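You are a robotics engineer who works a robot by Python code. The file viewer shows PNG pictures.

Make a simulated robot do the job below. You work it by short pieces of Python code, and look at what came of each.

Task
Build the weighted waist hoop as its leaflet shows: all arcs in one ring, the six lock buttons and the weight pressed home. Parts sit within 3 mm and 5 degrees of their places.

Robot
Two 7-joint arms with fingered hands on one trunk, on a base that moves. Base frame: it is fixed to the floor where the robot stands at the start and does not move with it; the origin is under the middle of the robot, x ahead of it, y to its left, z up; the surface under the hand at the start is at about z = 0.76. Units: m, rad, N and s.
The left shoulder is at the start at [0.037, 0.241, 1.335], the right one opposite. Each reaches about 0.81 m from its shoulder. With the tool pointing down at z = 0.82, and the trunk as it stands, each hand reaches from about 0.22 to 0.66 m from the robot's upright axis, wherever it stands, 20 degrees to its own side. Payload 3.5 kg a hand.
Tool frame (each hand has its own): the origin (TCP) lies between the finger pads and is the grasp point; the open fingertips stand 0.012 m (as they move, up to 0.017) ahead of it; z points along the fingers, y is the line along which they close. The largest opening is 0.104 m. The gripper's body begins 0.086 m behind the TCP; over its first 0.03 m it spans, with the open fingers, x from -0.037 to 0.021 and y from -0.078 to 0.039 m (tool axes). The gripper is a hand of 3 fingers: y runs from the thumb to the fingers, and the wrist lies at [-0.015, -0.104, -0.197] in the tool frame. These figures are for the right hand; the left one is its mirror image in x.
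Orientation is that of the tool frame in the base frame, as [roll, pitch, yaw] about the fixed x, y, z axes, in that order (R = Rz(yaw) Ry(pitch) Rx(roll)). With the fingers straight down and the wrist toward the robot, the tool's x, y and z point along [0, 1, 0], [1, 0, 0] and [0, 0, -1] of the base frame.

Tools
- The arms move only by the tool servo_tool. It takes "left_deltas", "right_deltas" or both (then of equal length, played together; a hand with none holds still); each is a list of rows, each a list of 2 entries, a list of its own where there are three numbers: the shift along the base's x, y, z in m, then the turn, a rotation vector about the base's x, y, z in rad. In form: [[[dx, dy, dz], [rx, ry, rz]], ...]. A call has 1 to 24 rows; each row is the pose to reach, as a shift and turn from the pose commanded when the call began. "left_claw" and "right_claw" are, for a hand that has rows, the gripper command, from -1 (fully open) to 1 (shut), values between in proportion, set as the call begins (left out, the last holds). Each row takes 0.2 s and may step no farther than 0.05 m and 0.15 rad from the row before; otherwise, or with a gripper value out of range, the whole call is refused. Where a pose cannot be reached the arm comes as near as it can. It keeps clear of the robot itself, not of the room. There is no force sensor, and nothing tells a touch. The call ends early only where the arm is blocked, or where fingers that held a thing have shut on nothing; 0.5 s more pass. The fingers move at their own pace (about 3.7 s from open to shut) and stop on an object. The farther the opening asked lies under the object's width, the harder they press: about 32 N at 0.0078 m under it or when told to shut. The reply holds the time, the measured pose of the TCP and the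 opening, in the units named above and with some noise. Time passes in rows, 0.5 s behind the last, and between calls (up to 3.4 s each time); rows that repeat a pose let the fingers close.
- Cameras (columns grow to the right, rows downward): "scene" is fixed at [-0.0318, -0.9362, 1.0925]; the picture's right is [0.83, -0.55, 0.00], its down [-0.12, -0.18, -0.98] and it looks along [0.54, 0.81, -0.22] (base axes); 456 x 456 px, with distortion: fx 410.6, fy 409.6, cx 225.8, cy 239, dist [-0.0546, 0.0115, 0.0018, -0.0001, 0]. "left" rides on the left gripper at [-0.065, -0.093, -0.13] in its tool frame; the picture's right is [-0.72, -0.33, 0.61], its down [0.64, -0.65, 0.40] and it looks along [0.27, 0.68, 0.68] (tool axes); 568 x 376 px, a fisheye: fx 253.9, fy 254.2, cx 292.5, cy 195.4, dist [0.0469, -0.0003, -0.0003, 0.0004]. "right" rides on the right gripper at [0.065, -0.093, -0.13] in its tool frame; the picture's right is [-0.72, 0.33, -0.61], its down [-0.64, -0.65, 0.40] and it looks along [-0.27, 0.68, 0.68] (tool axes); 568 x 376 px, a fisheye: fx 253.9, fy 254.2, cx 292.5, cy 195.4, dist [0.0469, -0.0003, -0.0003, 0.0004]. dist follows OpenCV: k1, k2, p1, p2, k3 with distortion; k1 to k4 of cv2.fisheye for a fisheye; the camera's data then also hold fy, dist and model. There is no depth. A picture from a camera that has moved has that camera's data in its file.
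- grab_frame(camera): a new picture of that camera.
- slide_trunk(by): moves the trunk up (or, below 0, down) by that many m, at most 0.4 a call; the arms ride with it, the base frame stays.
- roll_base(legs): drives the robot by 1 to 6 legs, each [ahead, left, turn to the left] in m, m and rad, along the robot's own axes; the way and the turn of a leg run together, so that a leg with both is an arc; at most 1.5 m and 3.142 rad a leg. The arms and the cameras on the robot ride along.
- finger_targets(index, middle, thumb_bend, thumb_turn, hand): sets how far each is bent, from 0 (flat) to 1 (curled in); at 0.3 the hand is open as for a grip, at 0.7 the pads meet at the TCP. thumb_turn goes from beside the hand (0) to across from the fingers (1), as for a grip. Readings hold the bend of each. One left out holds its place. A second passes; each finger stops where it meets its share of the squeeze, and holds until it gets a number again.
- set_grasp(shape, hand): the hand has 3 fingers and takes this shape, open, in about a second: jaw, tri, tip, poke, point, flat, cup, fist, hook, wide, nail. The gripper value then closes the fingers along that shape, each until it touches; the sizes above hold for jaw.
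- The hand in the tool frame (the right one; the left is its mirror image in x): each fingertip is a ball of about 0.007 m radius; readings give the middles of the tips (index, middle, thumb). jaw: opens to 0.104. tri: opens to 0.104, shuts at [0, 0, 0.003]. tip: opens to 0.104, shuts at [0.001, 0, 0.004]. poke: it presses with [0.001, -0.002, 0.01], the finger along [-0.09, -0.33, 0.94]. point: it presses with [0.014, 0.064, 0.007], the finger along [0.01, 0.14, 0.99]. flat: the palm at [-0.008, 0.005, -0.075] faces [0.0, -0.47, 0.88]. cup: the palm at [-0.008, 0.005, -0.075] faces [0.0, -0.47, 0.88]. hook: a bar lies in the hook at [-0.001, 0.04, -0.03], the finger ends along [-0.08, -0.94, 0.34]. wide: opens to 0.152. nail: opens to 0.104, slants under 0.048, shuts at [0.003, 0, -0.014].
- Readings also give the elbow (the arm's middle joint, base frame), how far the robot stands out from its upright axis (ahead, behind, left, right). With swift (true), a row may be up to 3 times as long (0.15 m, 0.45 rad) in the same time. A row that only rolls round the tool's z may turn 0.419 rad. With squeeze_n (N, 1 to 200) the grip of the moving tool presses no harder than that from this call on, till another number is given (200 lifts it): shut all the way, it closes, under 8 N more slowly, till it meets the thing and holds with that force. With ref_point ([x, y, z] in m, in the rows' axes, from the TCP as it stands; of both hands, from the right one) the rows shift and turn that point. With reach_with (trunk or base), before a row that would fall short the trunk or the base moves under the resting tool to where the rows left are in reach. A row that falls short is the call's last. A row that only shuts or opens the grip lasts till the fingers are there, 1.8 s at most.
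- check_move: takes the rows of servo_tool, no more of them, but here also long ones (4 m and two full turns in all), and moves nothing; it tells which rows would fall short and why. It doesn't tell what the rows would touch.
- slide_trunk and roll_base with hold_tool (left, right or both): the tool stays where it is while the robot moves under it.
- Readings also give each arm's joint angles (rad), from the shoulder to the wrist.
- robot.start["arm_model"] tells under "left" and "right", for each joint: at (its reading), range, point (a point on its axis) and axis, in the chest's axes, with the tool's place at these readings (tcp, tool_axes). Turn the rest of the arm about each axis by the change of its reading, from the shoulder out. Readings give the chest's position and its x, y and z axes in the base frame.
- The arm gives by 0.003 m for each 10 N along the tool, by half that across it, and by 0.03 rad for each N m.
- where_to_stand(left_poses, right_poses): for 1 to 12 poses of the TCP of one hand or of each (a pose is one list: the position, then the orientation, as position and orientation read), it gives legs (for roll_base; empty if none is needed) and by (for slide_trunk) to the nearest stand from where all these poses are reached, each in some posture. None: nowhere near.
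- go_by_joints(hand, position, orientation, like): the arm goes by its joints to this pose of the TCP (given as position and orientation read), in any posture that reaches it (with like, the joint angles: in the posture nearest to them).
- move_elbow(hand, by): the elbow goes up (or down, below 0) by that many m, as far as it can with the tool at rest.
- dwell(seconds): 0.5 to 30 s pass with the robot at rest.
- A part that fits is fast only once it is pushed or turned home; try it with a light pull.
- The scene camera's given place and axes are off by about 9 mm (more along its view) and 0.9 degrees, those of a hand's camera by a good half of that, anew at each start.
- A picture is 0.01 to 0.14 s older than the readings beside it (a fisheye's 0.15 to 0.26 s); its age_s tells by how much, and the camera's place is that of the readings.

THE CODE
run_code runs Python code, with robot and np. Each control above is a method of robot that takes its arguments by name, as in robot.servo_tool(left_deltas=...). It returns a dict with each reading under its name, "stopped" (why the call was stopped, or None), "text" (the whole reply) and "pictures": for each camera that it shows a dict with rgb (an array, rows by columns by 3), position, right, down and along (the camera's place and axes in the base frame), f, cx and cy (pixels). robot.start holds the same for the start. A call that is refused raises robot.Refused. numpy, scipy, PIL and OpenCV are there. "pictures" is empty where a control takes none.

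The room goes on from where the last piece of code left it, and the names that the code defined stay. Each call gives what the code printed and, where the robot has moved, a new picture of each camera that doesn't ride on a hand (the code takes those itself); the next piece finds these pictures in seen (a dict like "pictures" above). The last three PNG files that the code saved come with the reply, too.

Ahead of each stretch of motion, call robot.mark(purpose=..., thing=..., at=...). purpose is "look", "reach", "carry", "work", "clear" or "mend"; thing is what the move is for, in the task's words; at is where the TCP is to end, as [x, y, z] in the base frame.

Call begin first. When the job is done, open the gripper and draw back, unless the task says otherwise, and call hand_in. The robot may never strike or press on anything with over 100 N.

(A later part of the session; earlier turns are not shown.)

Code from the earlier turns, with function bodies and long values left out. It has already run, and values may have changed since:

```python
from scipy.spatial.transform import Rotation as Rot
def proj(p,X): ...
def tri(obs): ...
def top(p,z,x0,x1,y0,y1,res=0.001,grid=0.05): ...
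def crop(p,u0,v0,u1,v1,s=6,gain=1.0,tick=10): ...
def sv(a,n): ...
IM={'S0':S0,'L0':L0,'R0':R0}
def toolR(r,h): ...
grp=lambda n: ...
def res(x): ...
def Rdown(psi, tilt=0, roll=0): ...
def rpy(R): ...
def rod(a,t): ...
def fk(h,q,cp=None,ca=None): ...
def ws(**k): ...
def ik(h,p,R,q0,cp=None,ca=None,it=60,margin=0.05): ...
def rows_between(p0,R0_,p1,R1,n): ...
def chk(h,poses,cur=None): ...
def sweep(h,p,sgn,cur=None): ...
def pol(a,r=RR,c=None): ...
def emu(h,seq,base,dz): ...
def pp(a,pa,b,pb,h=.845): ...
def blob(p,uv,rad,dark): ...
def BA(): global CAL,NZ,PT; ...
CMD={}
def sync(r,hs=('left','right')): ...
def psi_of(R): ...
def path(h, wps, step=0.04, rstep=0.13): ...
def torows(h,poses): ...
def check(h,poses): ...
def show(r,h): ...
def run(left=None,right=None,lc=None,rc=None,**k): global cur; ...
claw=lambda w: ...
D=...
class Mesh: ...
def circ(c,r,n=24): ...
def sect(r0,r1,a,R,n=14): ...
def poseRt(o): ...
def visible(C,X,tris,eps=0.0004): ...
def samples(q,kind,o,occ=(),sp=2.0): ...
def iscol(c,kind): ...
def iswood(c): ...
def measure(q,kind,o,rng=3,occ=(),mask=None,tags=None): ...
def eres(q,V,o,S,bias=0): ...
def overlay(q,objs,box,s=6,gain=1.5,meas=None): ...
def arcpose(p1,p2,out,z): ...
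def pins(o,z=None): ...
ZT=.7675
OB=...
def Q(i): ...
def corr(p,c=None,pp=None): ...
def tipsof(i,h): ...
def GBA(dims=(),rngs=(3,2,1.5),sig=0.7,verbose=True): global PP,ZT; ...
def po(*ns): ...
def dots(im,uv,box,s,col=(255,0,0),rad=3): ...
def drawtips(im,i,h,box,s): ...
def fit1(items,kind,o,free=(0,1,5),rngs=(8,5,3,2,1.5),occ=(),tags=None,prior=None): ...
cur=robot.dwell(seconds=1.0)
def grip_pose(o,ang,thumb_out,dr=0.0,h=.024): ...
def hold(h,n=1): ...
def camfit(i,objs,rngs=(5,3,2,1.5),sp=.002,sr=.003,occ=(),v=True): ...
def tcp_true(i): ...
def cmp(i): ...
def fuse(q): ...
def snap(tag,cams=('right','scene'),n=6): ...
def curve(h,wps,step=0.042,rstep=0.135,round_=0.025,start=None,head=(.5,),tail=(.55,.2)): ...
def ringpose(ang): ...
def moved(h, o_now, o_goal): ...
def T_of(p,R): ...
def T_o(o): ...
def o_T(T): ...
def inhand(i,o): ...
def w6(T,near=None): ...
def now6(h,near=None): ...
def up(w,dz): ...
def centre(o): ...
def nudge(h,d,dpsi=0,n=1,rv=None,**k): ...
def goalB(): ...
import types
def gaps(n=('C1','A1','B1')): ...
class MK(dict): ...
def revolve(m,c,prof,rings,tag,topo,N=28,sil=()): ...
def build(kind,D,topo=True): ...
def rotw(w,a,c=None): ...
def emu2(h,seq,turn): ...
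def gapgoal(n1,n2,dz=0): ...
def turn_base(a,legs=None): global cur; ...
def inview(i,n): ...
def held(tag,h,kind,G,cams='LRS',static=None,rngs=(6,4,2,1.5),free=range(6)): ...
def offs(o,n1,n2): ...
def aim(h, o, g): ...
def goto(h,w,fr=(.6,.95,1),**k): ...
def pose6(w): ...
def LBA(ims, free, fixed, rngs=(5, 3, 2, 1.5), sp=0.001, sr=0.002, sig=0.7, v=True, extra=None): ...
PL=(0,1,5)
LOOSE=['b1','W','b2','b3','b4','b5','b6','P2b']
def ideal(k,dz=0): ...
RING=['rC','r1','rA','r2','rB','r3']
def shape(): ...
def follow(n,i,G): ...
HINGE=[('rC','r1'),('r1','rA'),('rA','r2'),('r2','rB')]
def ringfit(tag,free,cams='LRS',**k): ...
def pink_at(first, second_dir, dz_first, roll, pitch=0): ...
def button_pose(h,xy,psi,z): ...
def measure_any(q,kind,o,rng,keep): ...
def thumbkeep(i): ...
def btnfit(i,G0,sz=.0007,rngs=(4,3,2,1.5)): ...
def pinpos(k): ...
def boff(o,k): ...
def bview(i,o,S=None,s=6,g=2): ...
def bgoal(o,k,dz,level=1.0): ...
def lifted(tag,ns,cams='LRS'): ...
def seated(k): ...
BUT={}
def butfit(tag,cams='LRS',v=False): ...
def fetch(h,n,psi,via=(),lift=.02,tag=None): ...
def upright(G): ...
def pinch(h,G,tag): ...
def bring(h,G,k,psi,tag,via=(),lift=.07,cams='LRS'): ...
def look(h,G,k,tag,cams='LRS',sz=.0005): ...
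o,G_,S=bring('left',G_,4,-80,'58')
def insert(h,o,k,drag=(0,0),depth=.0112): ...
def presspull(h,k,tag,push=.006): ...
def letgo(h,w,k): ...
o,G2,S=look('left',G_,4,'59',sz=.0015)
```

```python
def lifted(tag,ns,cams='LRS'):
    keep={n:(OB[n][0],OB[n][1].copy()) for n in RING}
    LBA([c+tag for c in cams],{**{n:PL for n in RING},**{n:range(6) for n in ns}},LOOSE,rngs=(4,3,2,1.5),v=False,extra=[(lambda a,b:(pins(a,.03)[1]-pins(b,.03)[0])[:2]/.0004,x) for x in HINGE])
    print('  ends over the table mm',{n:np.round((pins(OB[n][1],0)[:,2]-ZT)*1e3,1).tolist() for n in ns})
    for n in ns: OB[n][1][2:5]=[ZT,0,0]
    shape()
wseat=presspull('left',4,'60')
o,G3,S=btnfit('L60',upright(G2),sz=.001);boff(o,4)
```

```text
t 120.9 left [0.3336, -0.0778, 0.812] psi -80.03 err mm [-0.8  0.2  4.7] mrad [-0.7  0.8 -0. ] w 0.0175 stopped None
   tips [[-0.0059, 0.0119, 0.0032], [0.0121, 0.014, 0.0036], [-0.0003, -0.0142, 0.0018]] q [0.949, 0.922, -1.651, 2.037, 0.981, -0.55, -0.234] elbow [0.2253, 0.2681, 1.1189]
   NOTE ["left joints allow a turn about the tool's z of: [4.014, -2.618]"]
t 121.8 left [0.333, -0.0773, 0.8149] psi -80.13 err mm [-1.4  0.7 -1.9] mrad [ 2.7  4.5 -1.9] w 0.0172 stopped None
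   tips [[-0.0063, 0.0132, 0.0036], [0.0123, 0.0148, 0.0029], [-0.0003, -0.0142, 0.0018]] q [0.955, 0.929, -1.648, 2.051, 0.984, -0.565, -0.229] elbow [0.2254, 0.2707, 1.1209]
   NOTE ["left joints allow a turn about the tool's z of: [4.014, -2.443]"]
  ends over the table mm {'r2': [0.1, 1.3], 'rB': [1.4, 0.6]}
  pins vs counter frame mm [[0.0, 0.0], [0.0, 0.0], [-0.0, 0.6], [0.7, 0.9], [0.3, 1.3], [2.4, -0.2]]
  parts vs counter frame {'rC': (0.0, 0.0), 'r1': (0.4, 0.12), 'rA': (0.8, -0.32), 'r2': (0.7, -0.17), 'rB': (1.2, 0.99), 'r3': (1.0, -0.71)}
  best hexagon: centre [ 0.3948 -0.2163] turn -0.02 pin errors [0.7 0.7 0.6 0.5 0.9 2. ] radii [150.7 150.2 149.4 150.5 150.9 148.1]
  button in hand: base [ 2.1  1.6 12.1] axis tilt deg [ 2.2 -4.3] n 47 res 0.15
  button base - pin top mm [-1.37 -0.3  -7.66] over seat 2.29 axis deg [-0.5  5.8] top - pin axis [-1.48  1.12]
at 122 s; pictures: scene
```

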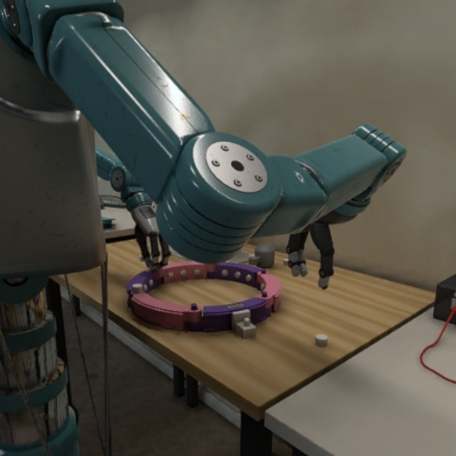

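```python
wseat[:2]+=[-.0004,-.0011]
def letgo(h,w,k):
    run(**{h:[pose6(up(w,.0025)),pose6(up(w,-.0003))]})
    robot.mark(purpose='clear',thing='lock button',at=[float(w[0]),float(w[1]),.84])
    run(**{h:hold(h),h[0]+'c':claw(.028)})
    OB['k%d'%k]=('button',seated(k));BUT['k%d'%k]=k
letgo('left',wseat,4)
fit1(['R60','S60'],*OB['b4'],free=(0,1),rngs=(3,1.5))
o,G_,S=fetch('left','b4',-55,lift=.03,tag='61')
butfit('61','RS')
sv(bview('L61',o,S),'a.png')
```

```text
t 122.7 left [0.3333, -0.0785, 0.8137] psi -80.14 err mm [-0.7  0.6  0.7] mrad [ 1.1  2.1 -2. ] w 0.0165 stopped None
   tips [[-0.0063, 0.0132, 0.0036], [0.0125, 0.0148, 0.0038], [-0.0003, -0.0142, 0.0018]] q [0.949, 0.92, -1.648, 2.044, 0.977, -0.562, -0.225] elbow [0.2275, 0.2699, 1.1189]
   NOTE ["left joints allow a turn about the tool's z of: [4.014, -2.618]"]
t 124.0 left [0.3331, -0.0784, 0.8136] psi -80.19 err mm [-0.9  0.7  0.6] mrad [ 2.9  3.5 -2.9] w 0.0289 stopped None
   tips [[-0.0059, 0.0209, 0.004], [0.0113, 0.0212, 0.0038], [0.001, -0.0217, 0.0034]] q [0.948, 0.92, -1.648, 2.044, 0.976, -0.564, -0.225] elbow [0.2266, 0.2714, 1.1148]
   NOTE ["left joints allow a turn about the tool's z of: [4.014, -2.618]"]
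  fit button [('R60', 52, 0.07), ('S60', 31, 0.11)] [0.3993 0.146  0.7602] [0.   0.   1.11]
t 126.7 left [0.3982, 0.1464, 0.7743] psi -54.93 err mm [0.5 0.8 0.4] mrad [-1.1  0.5  1.1] w 0.0335 stopped None
   tips [[-0.0062, 0.0249, 0.0037], [0.01, 0.0249, 0.004], [0.0003, -0.0256, 0.0023]] q [0.878, 1.222, -1.58, 1.614, 2.011, -0.358, -1.127] elbow [0.1598, 0.3193, 1.1613]
   NOTE ["left joints allow a turn about the tool's z of: [2.793, 0.0]"]
  button in hand: base [-0.8  1.1 13.6] axis tilt deg [3.7 3. ] n 54 res 0.21
  button vs known [-0.9 -1.2  0.1]
  pins vs counter frame mm [[0.0, 0.0], [0.0, 0.0], [0.0, 0.0], [1.0, 0.4], [0.7, -0.8], [0.5, -0.6]]
  parts vs counter frame {'rC': (0.0, 0.0), 'r1': (0.2, -0.01), 'rA': (0.6, -0.4), 'r2': (0.8, 0.53), 'rB': (0.9, -0.12), 'r3': (0.6, -0.14)}
  best hexagon: centre [ 0.3947 -0.217 ] turn -0.02 pin errors [0.4 0.4 0.4 0.8 0.7 0.5] radii [150.1 149.7 149.6 150.8 149.3 149.8]
  buttons: base over the arc mm {'k5': 0.3, 'k4': 0.14} off axis {'k5': [0.1, -0.0], 'k4': [-0.1, 0.0]}
at 127 s; pictures: scene, a.png
```

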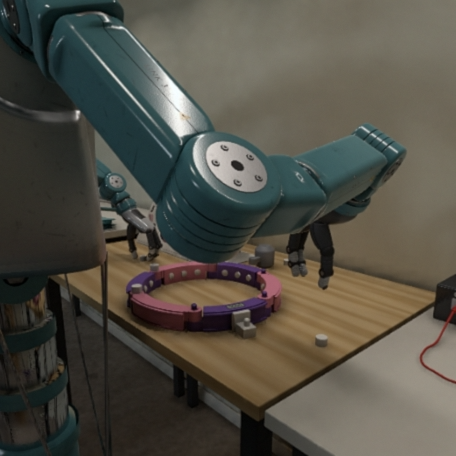

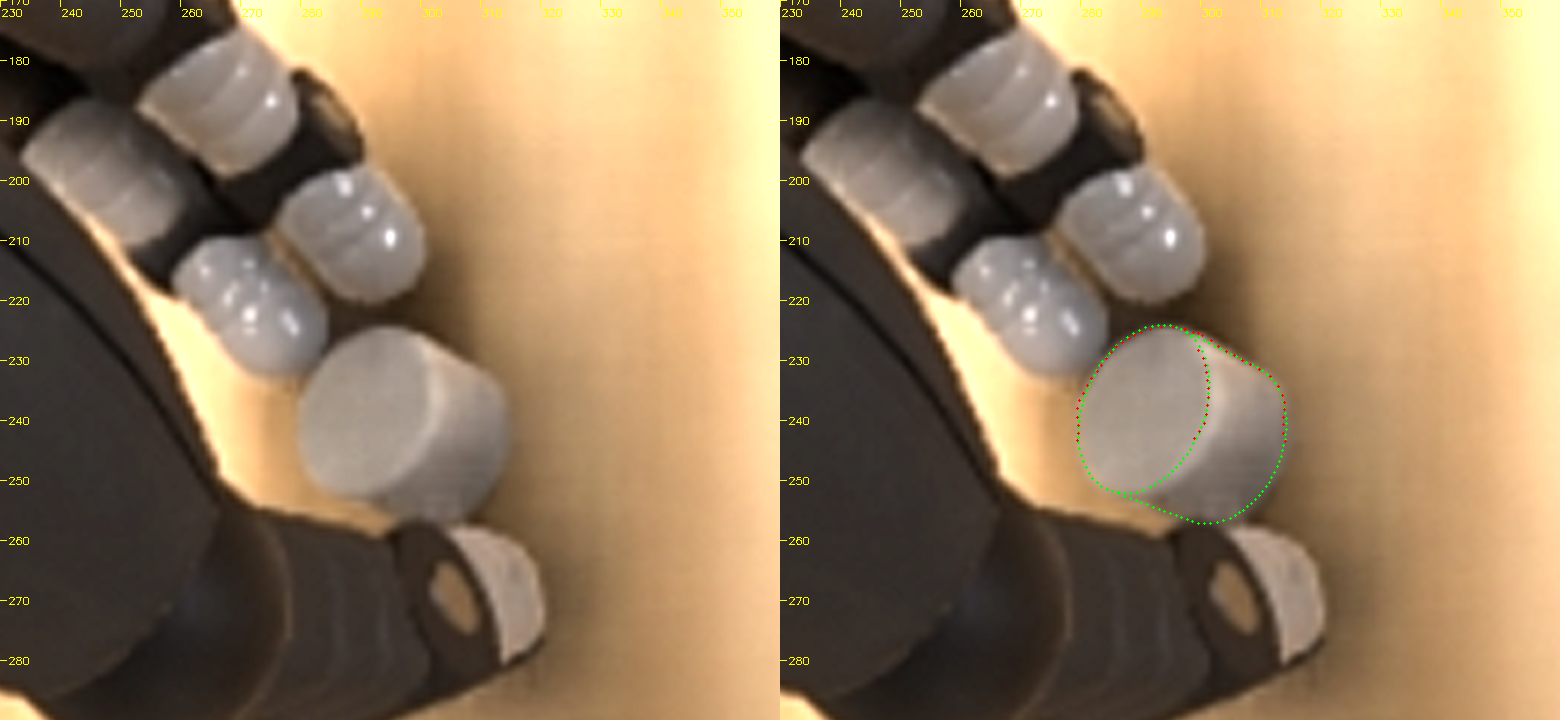

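```python
btnfit.__code__=btnfit.__code__.replace(co_consts=tuple(c.replace(co_consts=tuple(.025 if d==.08 else d for d in c.co_consts)) if isinstance(c,types.CodeType) else c for c in btnfit.__code__.co_consts))
def pinch(h,G,tag):
    G=upright(G);d=np.r_[G[0,3]-(.0015 if h=='left' else -.0015),G[1,3]-.0008,0];p,R=CMD[h]
    if np.linalg.norm(d)>.0012:
        run(**{h:[(p+R@d,R)]*5,h[0]+'c':claw(.0125)},squeeze_n=16);G[:3,3]-=d
    else: run(**{h:hold(h),h[0]+'c':claw(.0125)},squeeze_n=16)
    snap(tag,(h,));return btnfit(h[0].upper()+tag,G,sz=.0004)
LOOSE.remove('b4')
o,G_,S=pinch('left',G_,'62')
assert .012<cur['left_width']<.019
o,G_,S=bring('left',G_,3,-60,'63')
```

```text
t 128.1 left [0.3972, 0.1452, 0.7736] psi -54.93 err mm [ 0.5  1.2 -0.3] mrad [-1.1  0.5  1.1] w 0.0155 stopped None
   tips [[-0.0067, 0.0118, 0.0035], [0.011, 0.0139, 0.004], [0.0007, -0.0149, 0.0016]] q [0.88, 1.223, -1.585, 1.621, 2.0, -0.353, -1.117] elbow [0.1598, 0.3193, 1.1613]
   NOTE ["left joints allow a turn about the tool's z of: [2.793, 0.0]"]
  button in hand: base [ 3.5  0.8 13.7] axis tilt deg [0.8 0.2] n 45 res 0.19
t 130.8 left [0.4832, -0.098, 0.8264] psi -59.98 err mm [-0.5  0.9 -1.5] mrad [0.7 3.9 0.4] w 0.0157 stopped None
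   tips [[-0.0058, 0.012, 0.004], [0.011, 0.0139, 0.004], [-0.0009, -0.0177, 0.0031]] q [1.14, 0.668, -1.611, 1.634, 1.131, -0.602, -0.01] elbow [0.2908, 0.2145, 1.1234]
   NOTE ["left joints allow a turn about the tool's z of: [1.92, -2.269]"]
  pins vs counter frame mm [[0.0, 0.0], [0.0, 0.0], [0.3, 0.1], [1.2, 0.5], [0.2, -1.0], [0.2, -1.0]]
  parts vs counter frame {'rC': (0.0, 0.0), 'r1': (0.2, -0.02), 'rA': (0.8, -0.37), 'r2': (0.9, 0.61), 'rB': (1.0, -0.03), 'r3': (0.5, -0.0)}
  best hexagon: centre [ 0.3946 -0.217 ] turn 0.04 pin errors [0.5 0.4 0.3 1.2 0.7 0.6] radii [150.  149.7 149.9 151.1 149.3 150. ]
  buttons: base over the arc mm {'k5': 0.46, 'k4': 0.84} off axis {'k5': [0.1, -0.0], 'k4': [0.0, 0.2]}
   L63 true-read [1.1 0.3 0.7] [ 0.4 -0.2  1.1] true-cmd [ 0.6  1.2 -0.8] [1.2 3.7 1.5]
  button in hand: base [ 3.2 -0.4 13.6] axis tilt deg [-0.5 -1. ] n 44 res 0.11
  button base - pin top mm [-0.53  2.03  3.76] over seat 13.71 axis deg [-0.7  0.5] top - pin axis [-0.71  2.15]
at 131 s; pictures: scene, a.png, b.png
```

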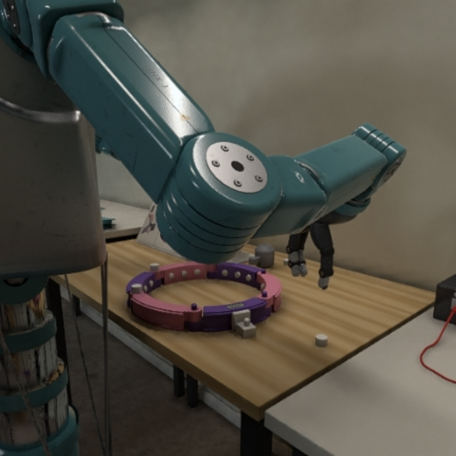

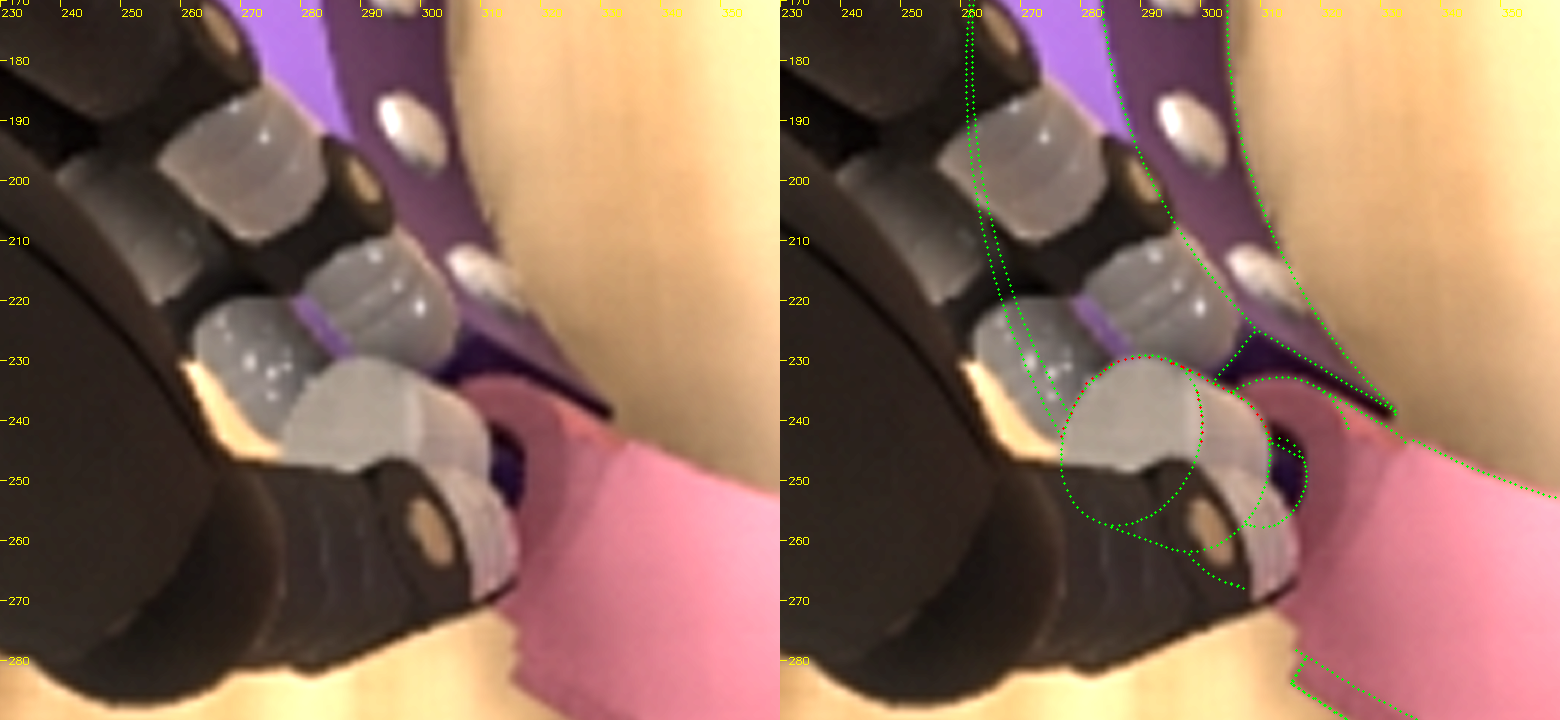

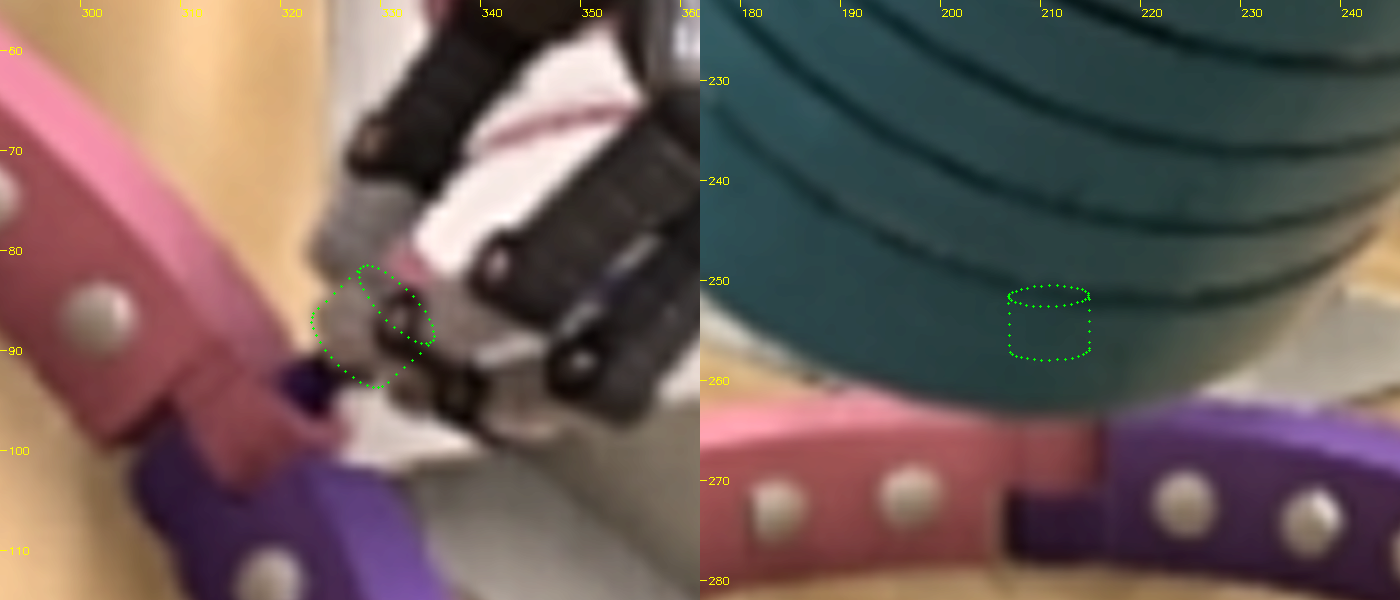

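```python
insert('left',o,3,(-.5,-.3))
o,G2,S=look('left',G_,3,'64',sz=.0015)
assert o[2]-ZT-D['Hp']<.003
wseat=presspull('left',3,'65')
o,G3,S=btnfit('L65',upright(G2),sz=.001);boff(o,3)
```

```text
t 132.8 left [0.4843, -0.1005, 0.8141] psi -59.98 err mm [ 0.4  0.8 -0.8] mrad [-3.7 -2.6  0.4] w 0.0154 stopped None
   tips [[-0.0061, 0.0123, 0.0029], [0.011, 0.0139, 0.004], [0.0001, -0.0165, 0.0028]] q [1.117, 0.646, -1.614, 1.595, 1.122, -0.581, -0.021] elbow [0.2932, 0.2041, 1.1167]
   NOTE ["left joints allow a turn about the tool's z of: [1.745, -3.316]"]
  pins vs counter frame mm [[0.0, 0.0], [0.0, 0.0], [0.4, 0.0], [0.9, 0.2], [0.3, -1.0], [0.2, -0.9]]
  parts vs counter frame {'rC': (0.0, 0.0), 'r1': (0.2, -0.04), 'rA': (0.7, -0.2), 'r2': (0.8, 0.56), 'rB': (0.9, -0.07), 'r3': (0.5, 0.01)}
  best hexagon: centre [ 0.3946 -0.217 ] turn 0.03 pin errors [0.5 0.4 0.3 0.8 0.7 0.5] radii [150.  149.6 150.1 150.8 149.3 150. ]
  buttons: base over the arc mm {'k5': 0.36, 'k4': 0.7} off axis {'k5': [0.1, -0.0], 'k4': [0.1, 0.2]}
   L64 true-read [ 0.1 -0.1  0.6] [-1.4  0.4  0.6] true-cmd [ 0.5  0.7 -0.2] [-5.  -2.2  1. ]
  button in hand: base [ 3.  -0.8 13. ] axis tilt deg [ 0.  -0.7] n 45 res 0.11
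  button base - pin top mm [-0.65 -0.48 -8.  ] over seat 1.95 axis deg [-0.1  0.7] top - pin axis [-0.67 -0.32]
t 133.7 left [0.4845, -0.1005, 0.8124] psi -59.86 err mm [0.6 0.8 3.5] mrad [-1.2  1.1  2.4] w 0.0142 stopped None
   tips [[-0.0074, 0.0107, 0.0035], [0.0111, 0.0125, 0.0022], [-0.001, -0.0164, 0.0028]] q [1.117, 0.639, -1.616, 1.581, 1.134, -0.581, -0.033] elbow [0.2892, 0.2026, 1.1183]
   NOTE ["left joints allow a turn about the tool's z of: [0.0, -2.443]"]
t 134.6 left [0.4837, -0.1003, 0.8181] psi -59.92 err mm [-0.2  1.  -0.3] mrad [-0.5  3.9  1.4] w 0.0142 stopped None
   tips [[-0.0074, 0.0107, 0.0035], [0.0111, 0.0125, 0.0022], [-0.001, -0.0164, 0.0028]] q [1.141, 0.648, -1.637, 1.6, 1.138, -0.583, -0.012] elbow [0.2944, 0.202, 1.1241]
   NOTE ["left joints allow a turn about the tool's z of: [1.745, -3.491]"]
  ends over the table mm {'rA': [-0.0, -0.0], 'r2': [0.0, -0.6]}
  pins vs counter frame mm [[-0.0, 0.0], [0.0, 0.0], [0.5, 0.3], [1.6, 0.7], [0.6, -0.9], [0.1, -0.6]]
  parts vs counter frame {'rC': (0.0, 0.0), 'r1': (0.2, -0.04), 'rA': (1.2, -0.42), 'r2': (1.0, 0.58), 'rB': (0.8, -0.2), 'r3': (0.4, -0.01)}
  best hexagon: centre [ 0.3947 -0.2168] turn -0.00 pin errors [0.5 0.5 0.4 1.3 0.8 0.6] radii [150.2 149.7 150.  151.3 149.2 150.2]
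  button in hand: base [ 3.  -1.  12.6] axis tilt deg [-0.5 -1. ] n 44 res 0.09
  button base - pin top mm [-0.81 -0.18 -6.08] over seat 3.87 axis deg [-0.3  0.3] top - pin axis [-0.9  -0.11]
at 135 s; pictures: scene, a.png, b.png
```

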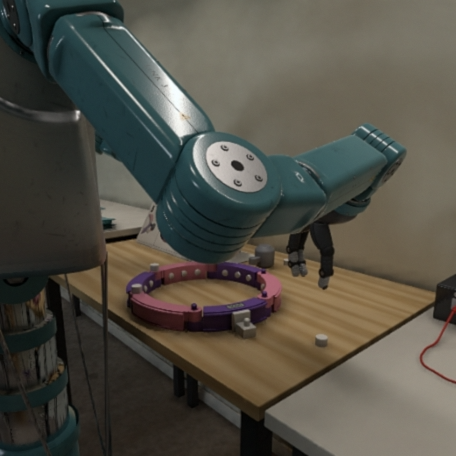

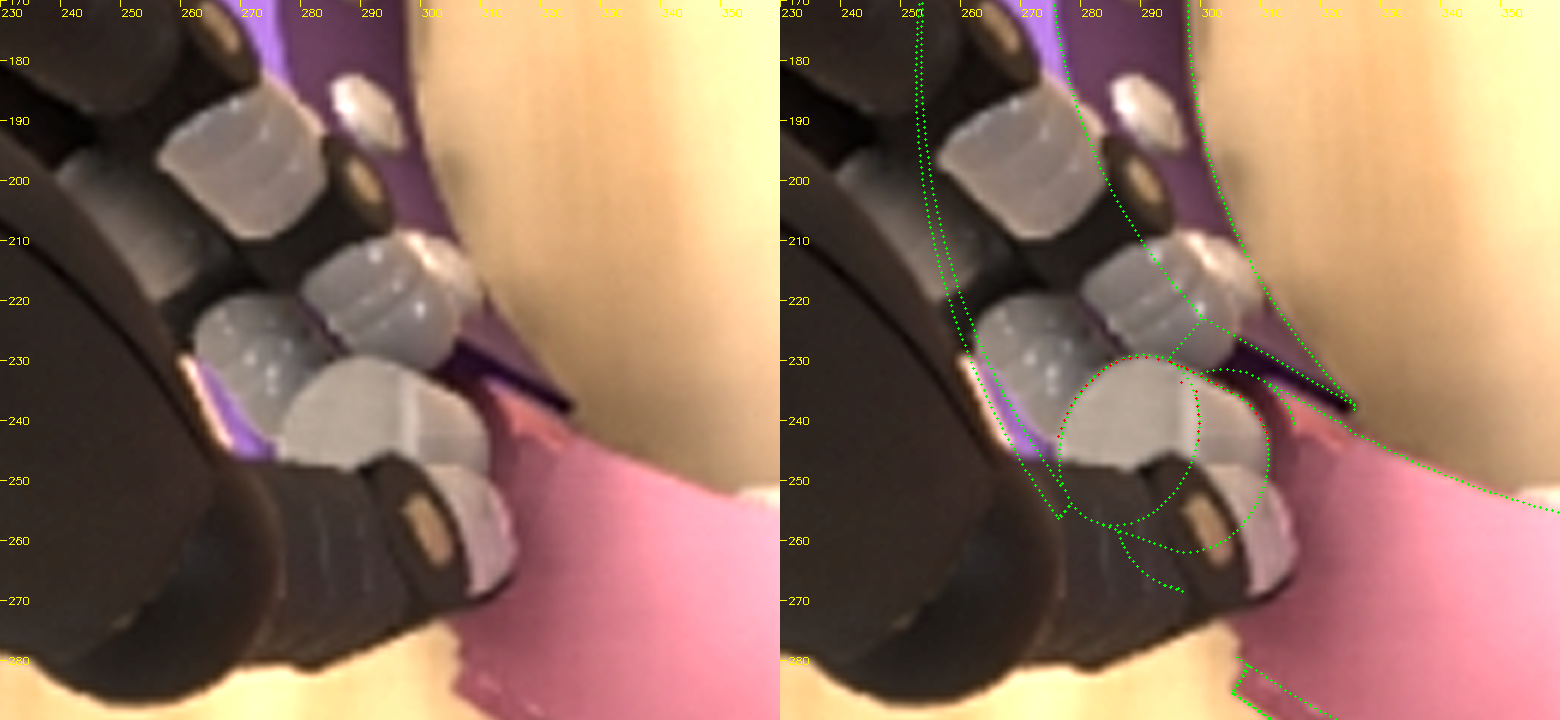

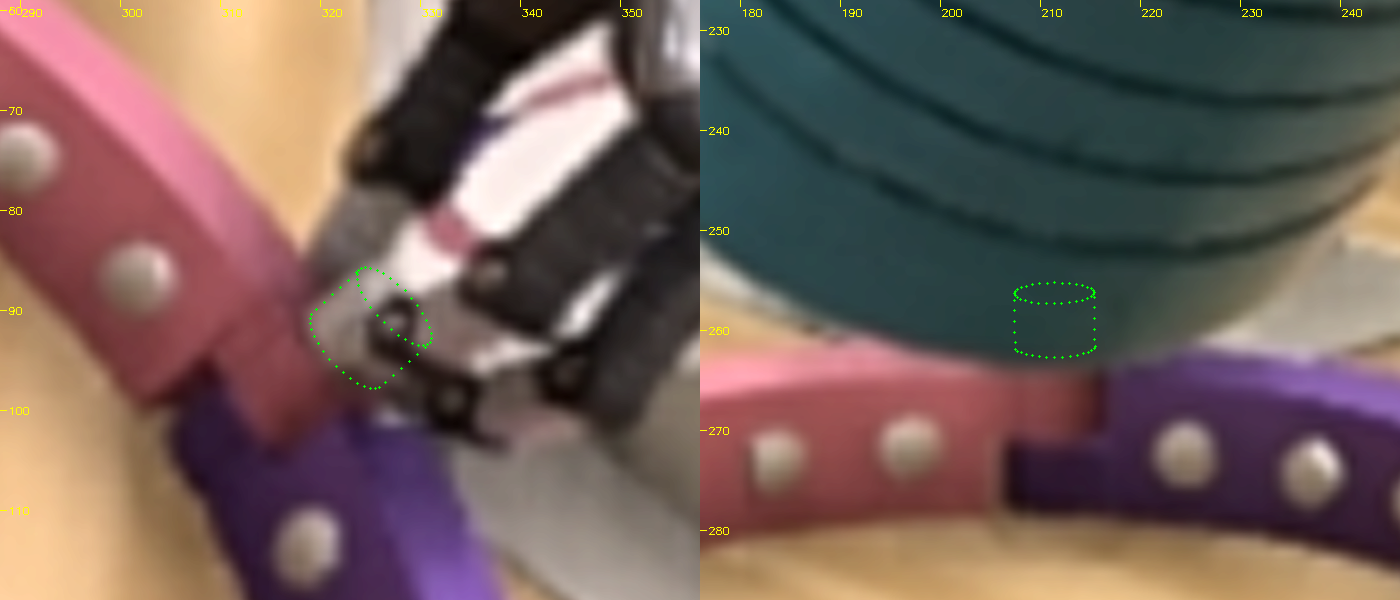

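```python
robot.mark(purpose='mend',thing='lock button',at=[float(wseat[0]),float(wseat[1]),.829])
run(left=[pose6(up(wseat,d)) for d in(.009,.0135,.0145,.0146)])
o,G_,S=look('left',G3,3,'66',sz=.0008)
```

```text
t 135.5 left [0.4835, -0.0994, 0.8301] psi -59.75 err mm [-0.4  1.9  0.6] mrad [-0.5  3.9  4.4] w 0.0142 stopped None
   tips [[-0.0066, 0.0118, 0.0039], [0.0112, 0.0128, 0.0046], [0.0002, -0.0171, 0.0026]] q [1.157, 0.661, -1.628, 1.632, 1.138, -0.606, 0.002] elbow [0.2959, 0.2091, 1.1272]
   NOTE ["left joints allow a turn about the tool's z of: [1.92, -3.491]"]
  pins vs counter frame mm [[0.0, 0.0], [0.0, 0.0], [0.4, 0.2], [1.3, 0.5], [0.3, -0.9], [0.2, -0.9]]
  parts vs counter frame {'rC': (0.0, 0.0), 'r1': (0.1, -0.1), 'rA': (0.9, -0.36), 'r2': (0.9, 0.57), 'rB': (0.9, -0.05), 'r3': (0.5, -0.03)}
  best hexagon: centre [ 0.3945 -0.217 ] turn 0.03 pin errors [0.5 0.5 0.3 1.2 0.7 0.6] radii [150.1 149.7 150.  151.1 149.3 150.1]
  buttons: base over the arc mm {'k5': 0.43, 'k4': 0.82} off axis {'k5': [0.1, -0.0], 'k4': [0.0, 0.2]}
   L66 true-read [ 0.7  0.1 -1.5] [ 0.9 -0.  -2. ] true-cmd [ 0.3  2.  -0.9] [0.4 3.8 2.4]
  button in hand: base [ 2.5 -1.1 12.4] axis tilt deg [ 0.5 -0.8] n 45 res 0.10
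  button base - pin top mm [-1.63  0.69  6.46] over seat 16.41 axis deg [0.6 0.6] top - pin axis [-1.48  0.85]
at 136 s; pictures: scene, a.png, b.png
```

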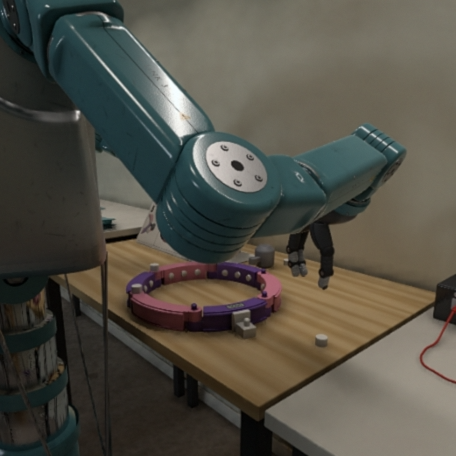

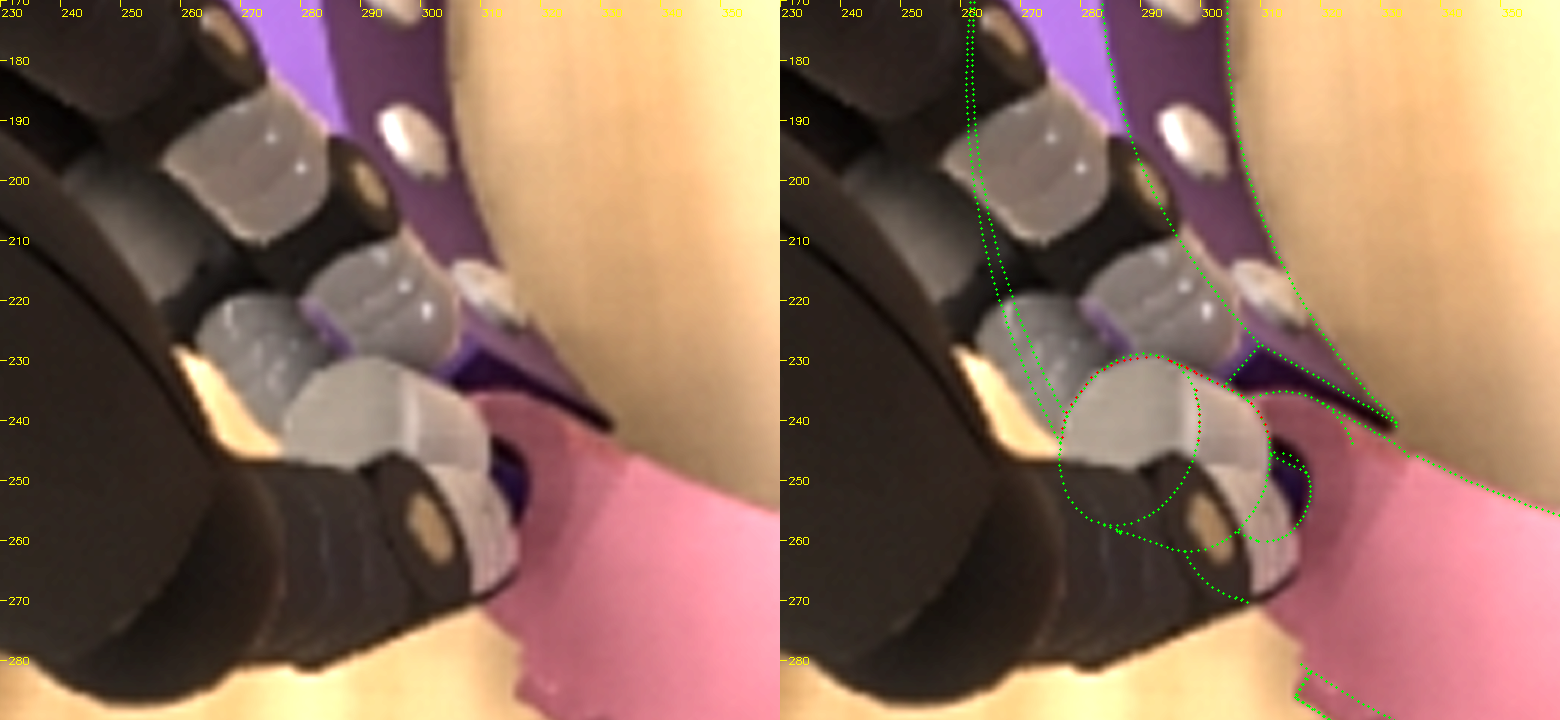

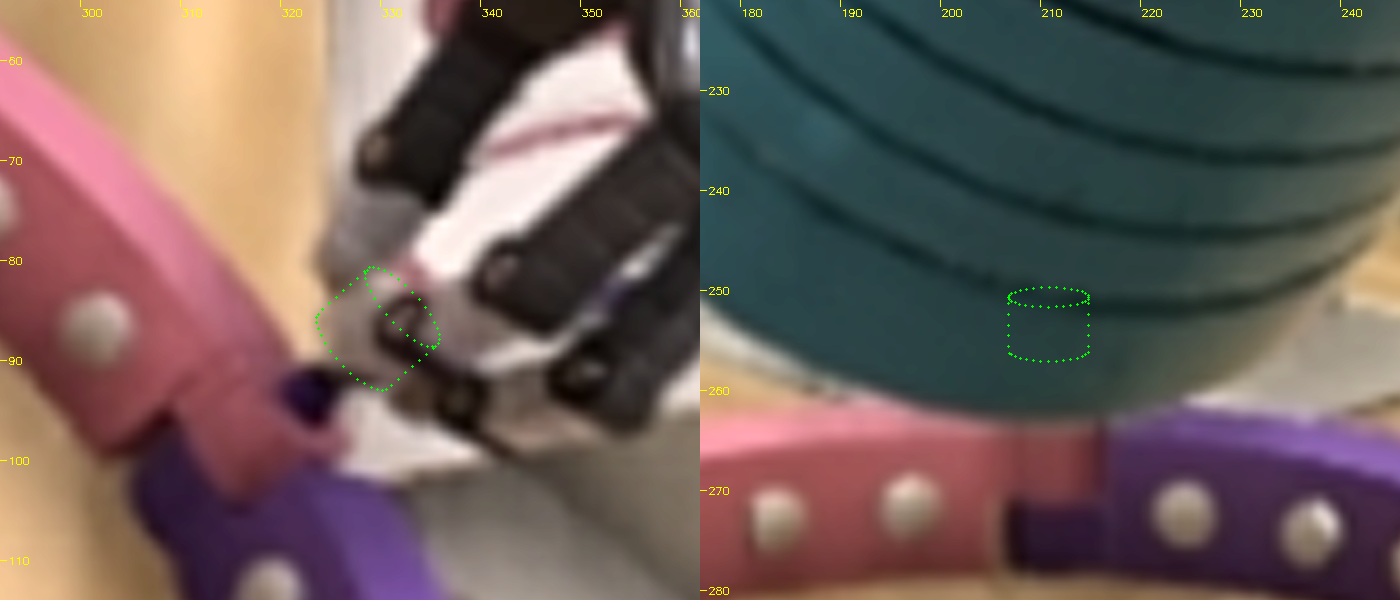

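```python
o[:3]+=[.0004,-.0002,-.0005]
insert('left',o,3,depth=.012)
def presspull(h,k,tag,push=.008,sq=22):
    w=now6(h)
    run(**{h:[pose6(up(w,d)) for d in(-push*.3,-push*.7,-push,-push,-push)],h[0]+'c':1},squeeze_n=sq)
    snap(tag+'p',(h,));zc=cur[h+'_position'][2]
    run(**{h:[pose6(up(w,d)) for d in(-.003,.002,.0036,.0037)]})
    snap(tag,('left','right','scene'));lifted(tag,[RING[k-1],RING[k]]);return w
o,G2,S=look('left',G_,3,'67',sz=.0005)
assert o[2]-ZT-D['Hp']<.003
wseat=presspull('left',3,'68')
o,G3,S=btnfit('L68',upright(G2),sz=.0005);boff(o,3)
sv(np.hstack([crop(IM[k],250,190,350,290,5,2) for k in('L67','L68p','L68')]),'a.png')
```

```text
t 137.4 left [0.4847, -0.103, 0.8162] psi -59.80 err mm [-0.3 -1.1  2.7] mrad [2.3 2.7 3.4] w 0.0158 stopped None
   tips [[-0.0068, 0.0106, 0.0033], [0.0106, 0.0132, 0.0028], [-0.0009, -0.0149, 0.0018]] q [1.136, 0.637, -1.632, 1.592, 1.122, -0.588, -0.007] elbow [0.2938, 0.2046, 1.1181]
   NOTE ["left joints allow a turn about the tool's z of: [1.745, -2.618]"]
  pins vs counter frame mm [[0.0, 0.0], [0.0, 0.0], [0.4, 0.1], [1.4, 0.5], [0.5, -1.1], [0.2, -0.8]]
  parts vs counter frame {'rC': (0.0, 0.0), 'r1': (0.2, -0.1), 'rA': (1.0, -0.41), 'r2': (1.0, 0.6), 'rB': (1.0, -0.17), 'r3': (0.5, 0.01)}
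  best hexagon: centre [ 0.3948 -0.2171] turn 0.01 pin errors [0.5 0.5 0.3 1.3 0.9 0.7] radii [150.1 149.6 150.  151.2 149.1 150.2]
  buttons: base over the arc mm {'k5': 0.37, 'k4': 0.54} off axis {'k5': [0.1, -0.0], 'k4': [0.1, 0.2]}
   L67 true-read [1.4 1.6 0.6] [-1.6  1.2 -1.6] true-cmd [1.1 0.5 3.3] [0.7 3.9 1.8]
  button in hand: base [ 4.1  0.1 12.2] axis tilt deg [-2.4 -0.8] n 45 res 0.12
  button base - pin top mm [ 1.94 -1.56 -5.14] over seat 4.81 axis deg [-2.2 -1.2] top - pin axis [ 1.4  -1.84]
Traceback (most recent call last):
  File "code83", line 11, in <module>
    assert o[2]-ZT-D['Hp']<.003
           ^^^^^^^^^^^^^^^^^^^^
AssertionError
at 138 s; pictures: scene, a.png, b.png
```

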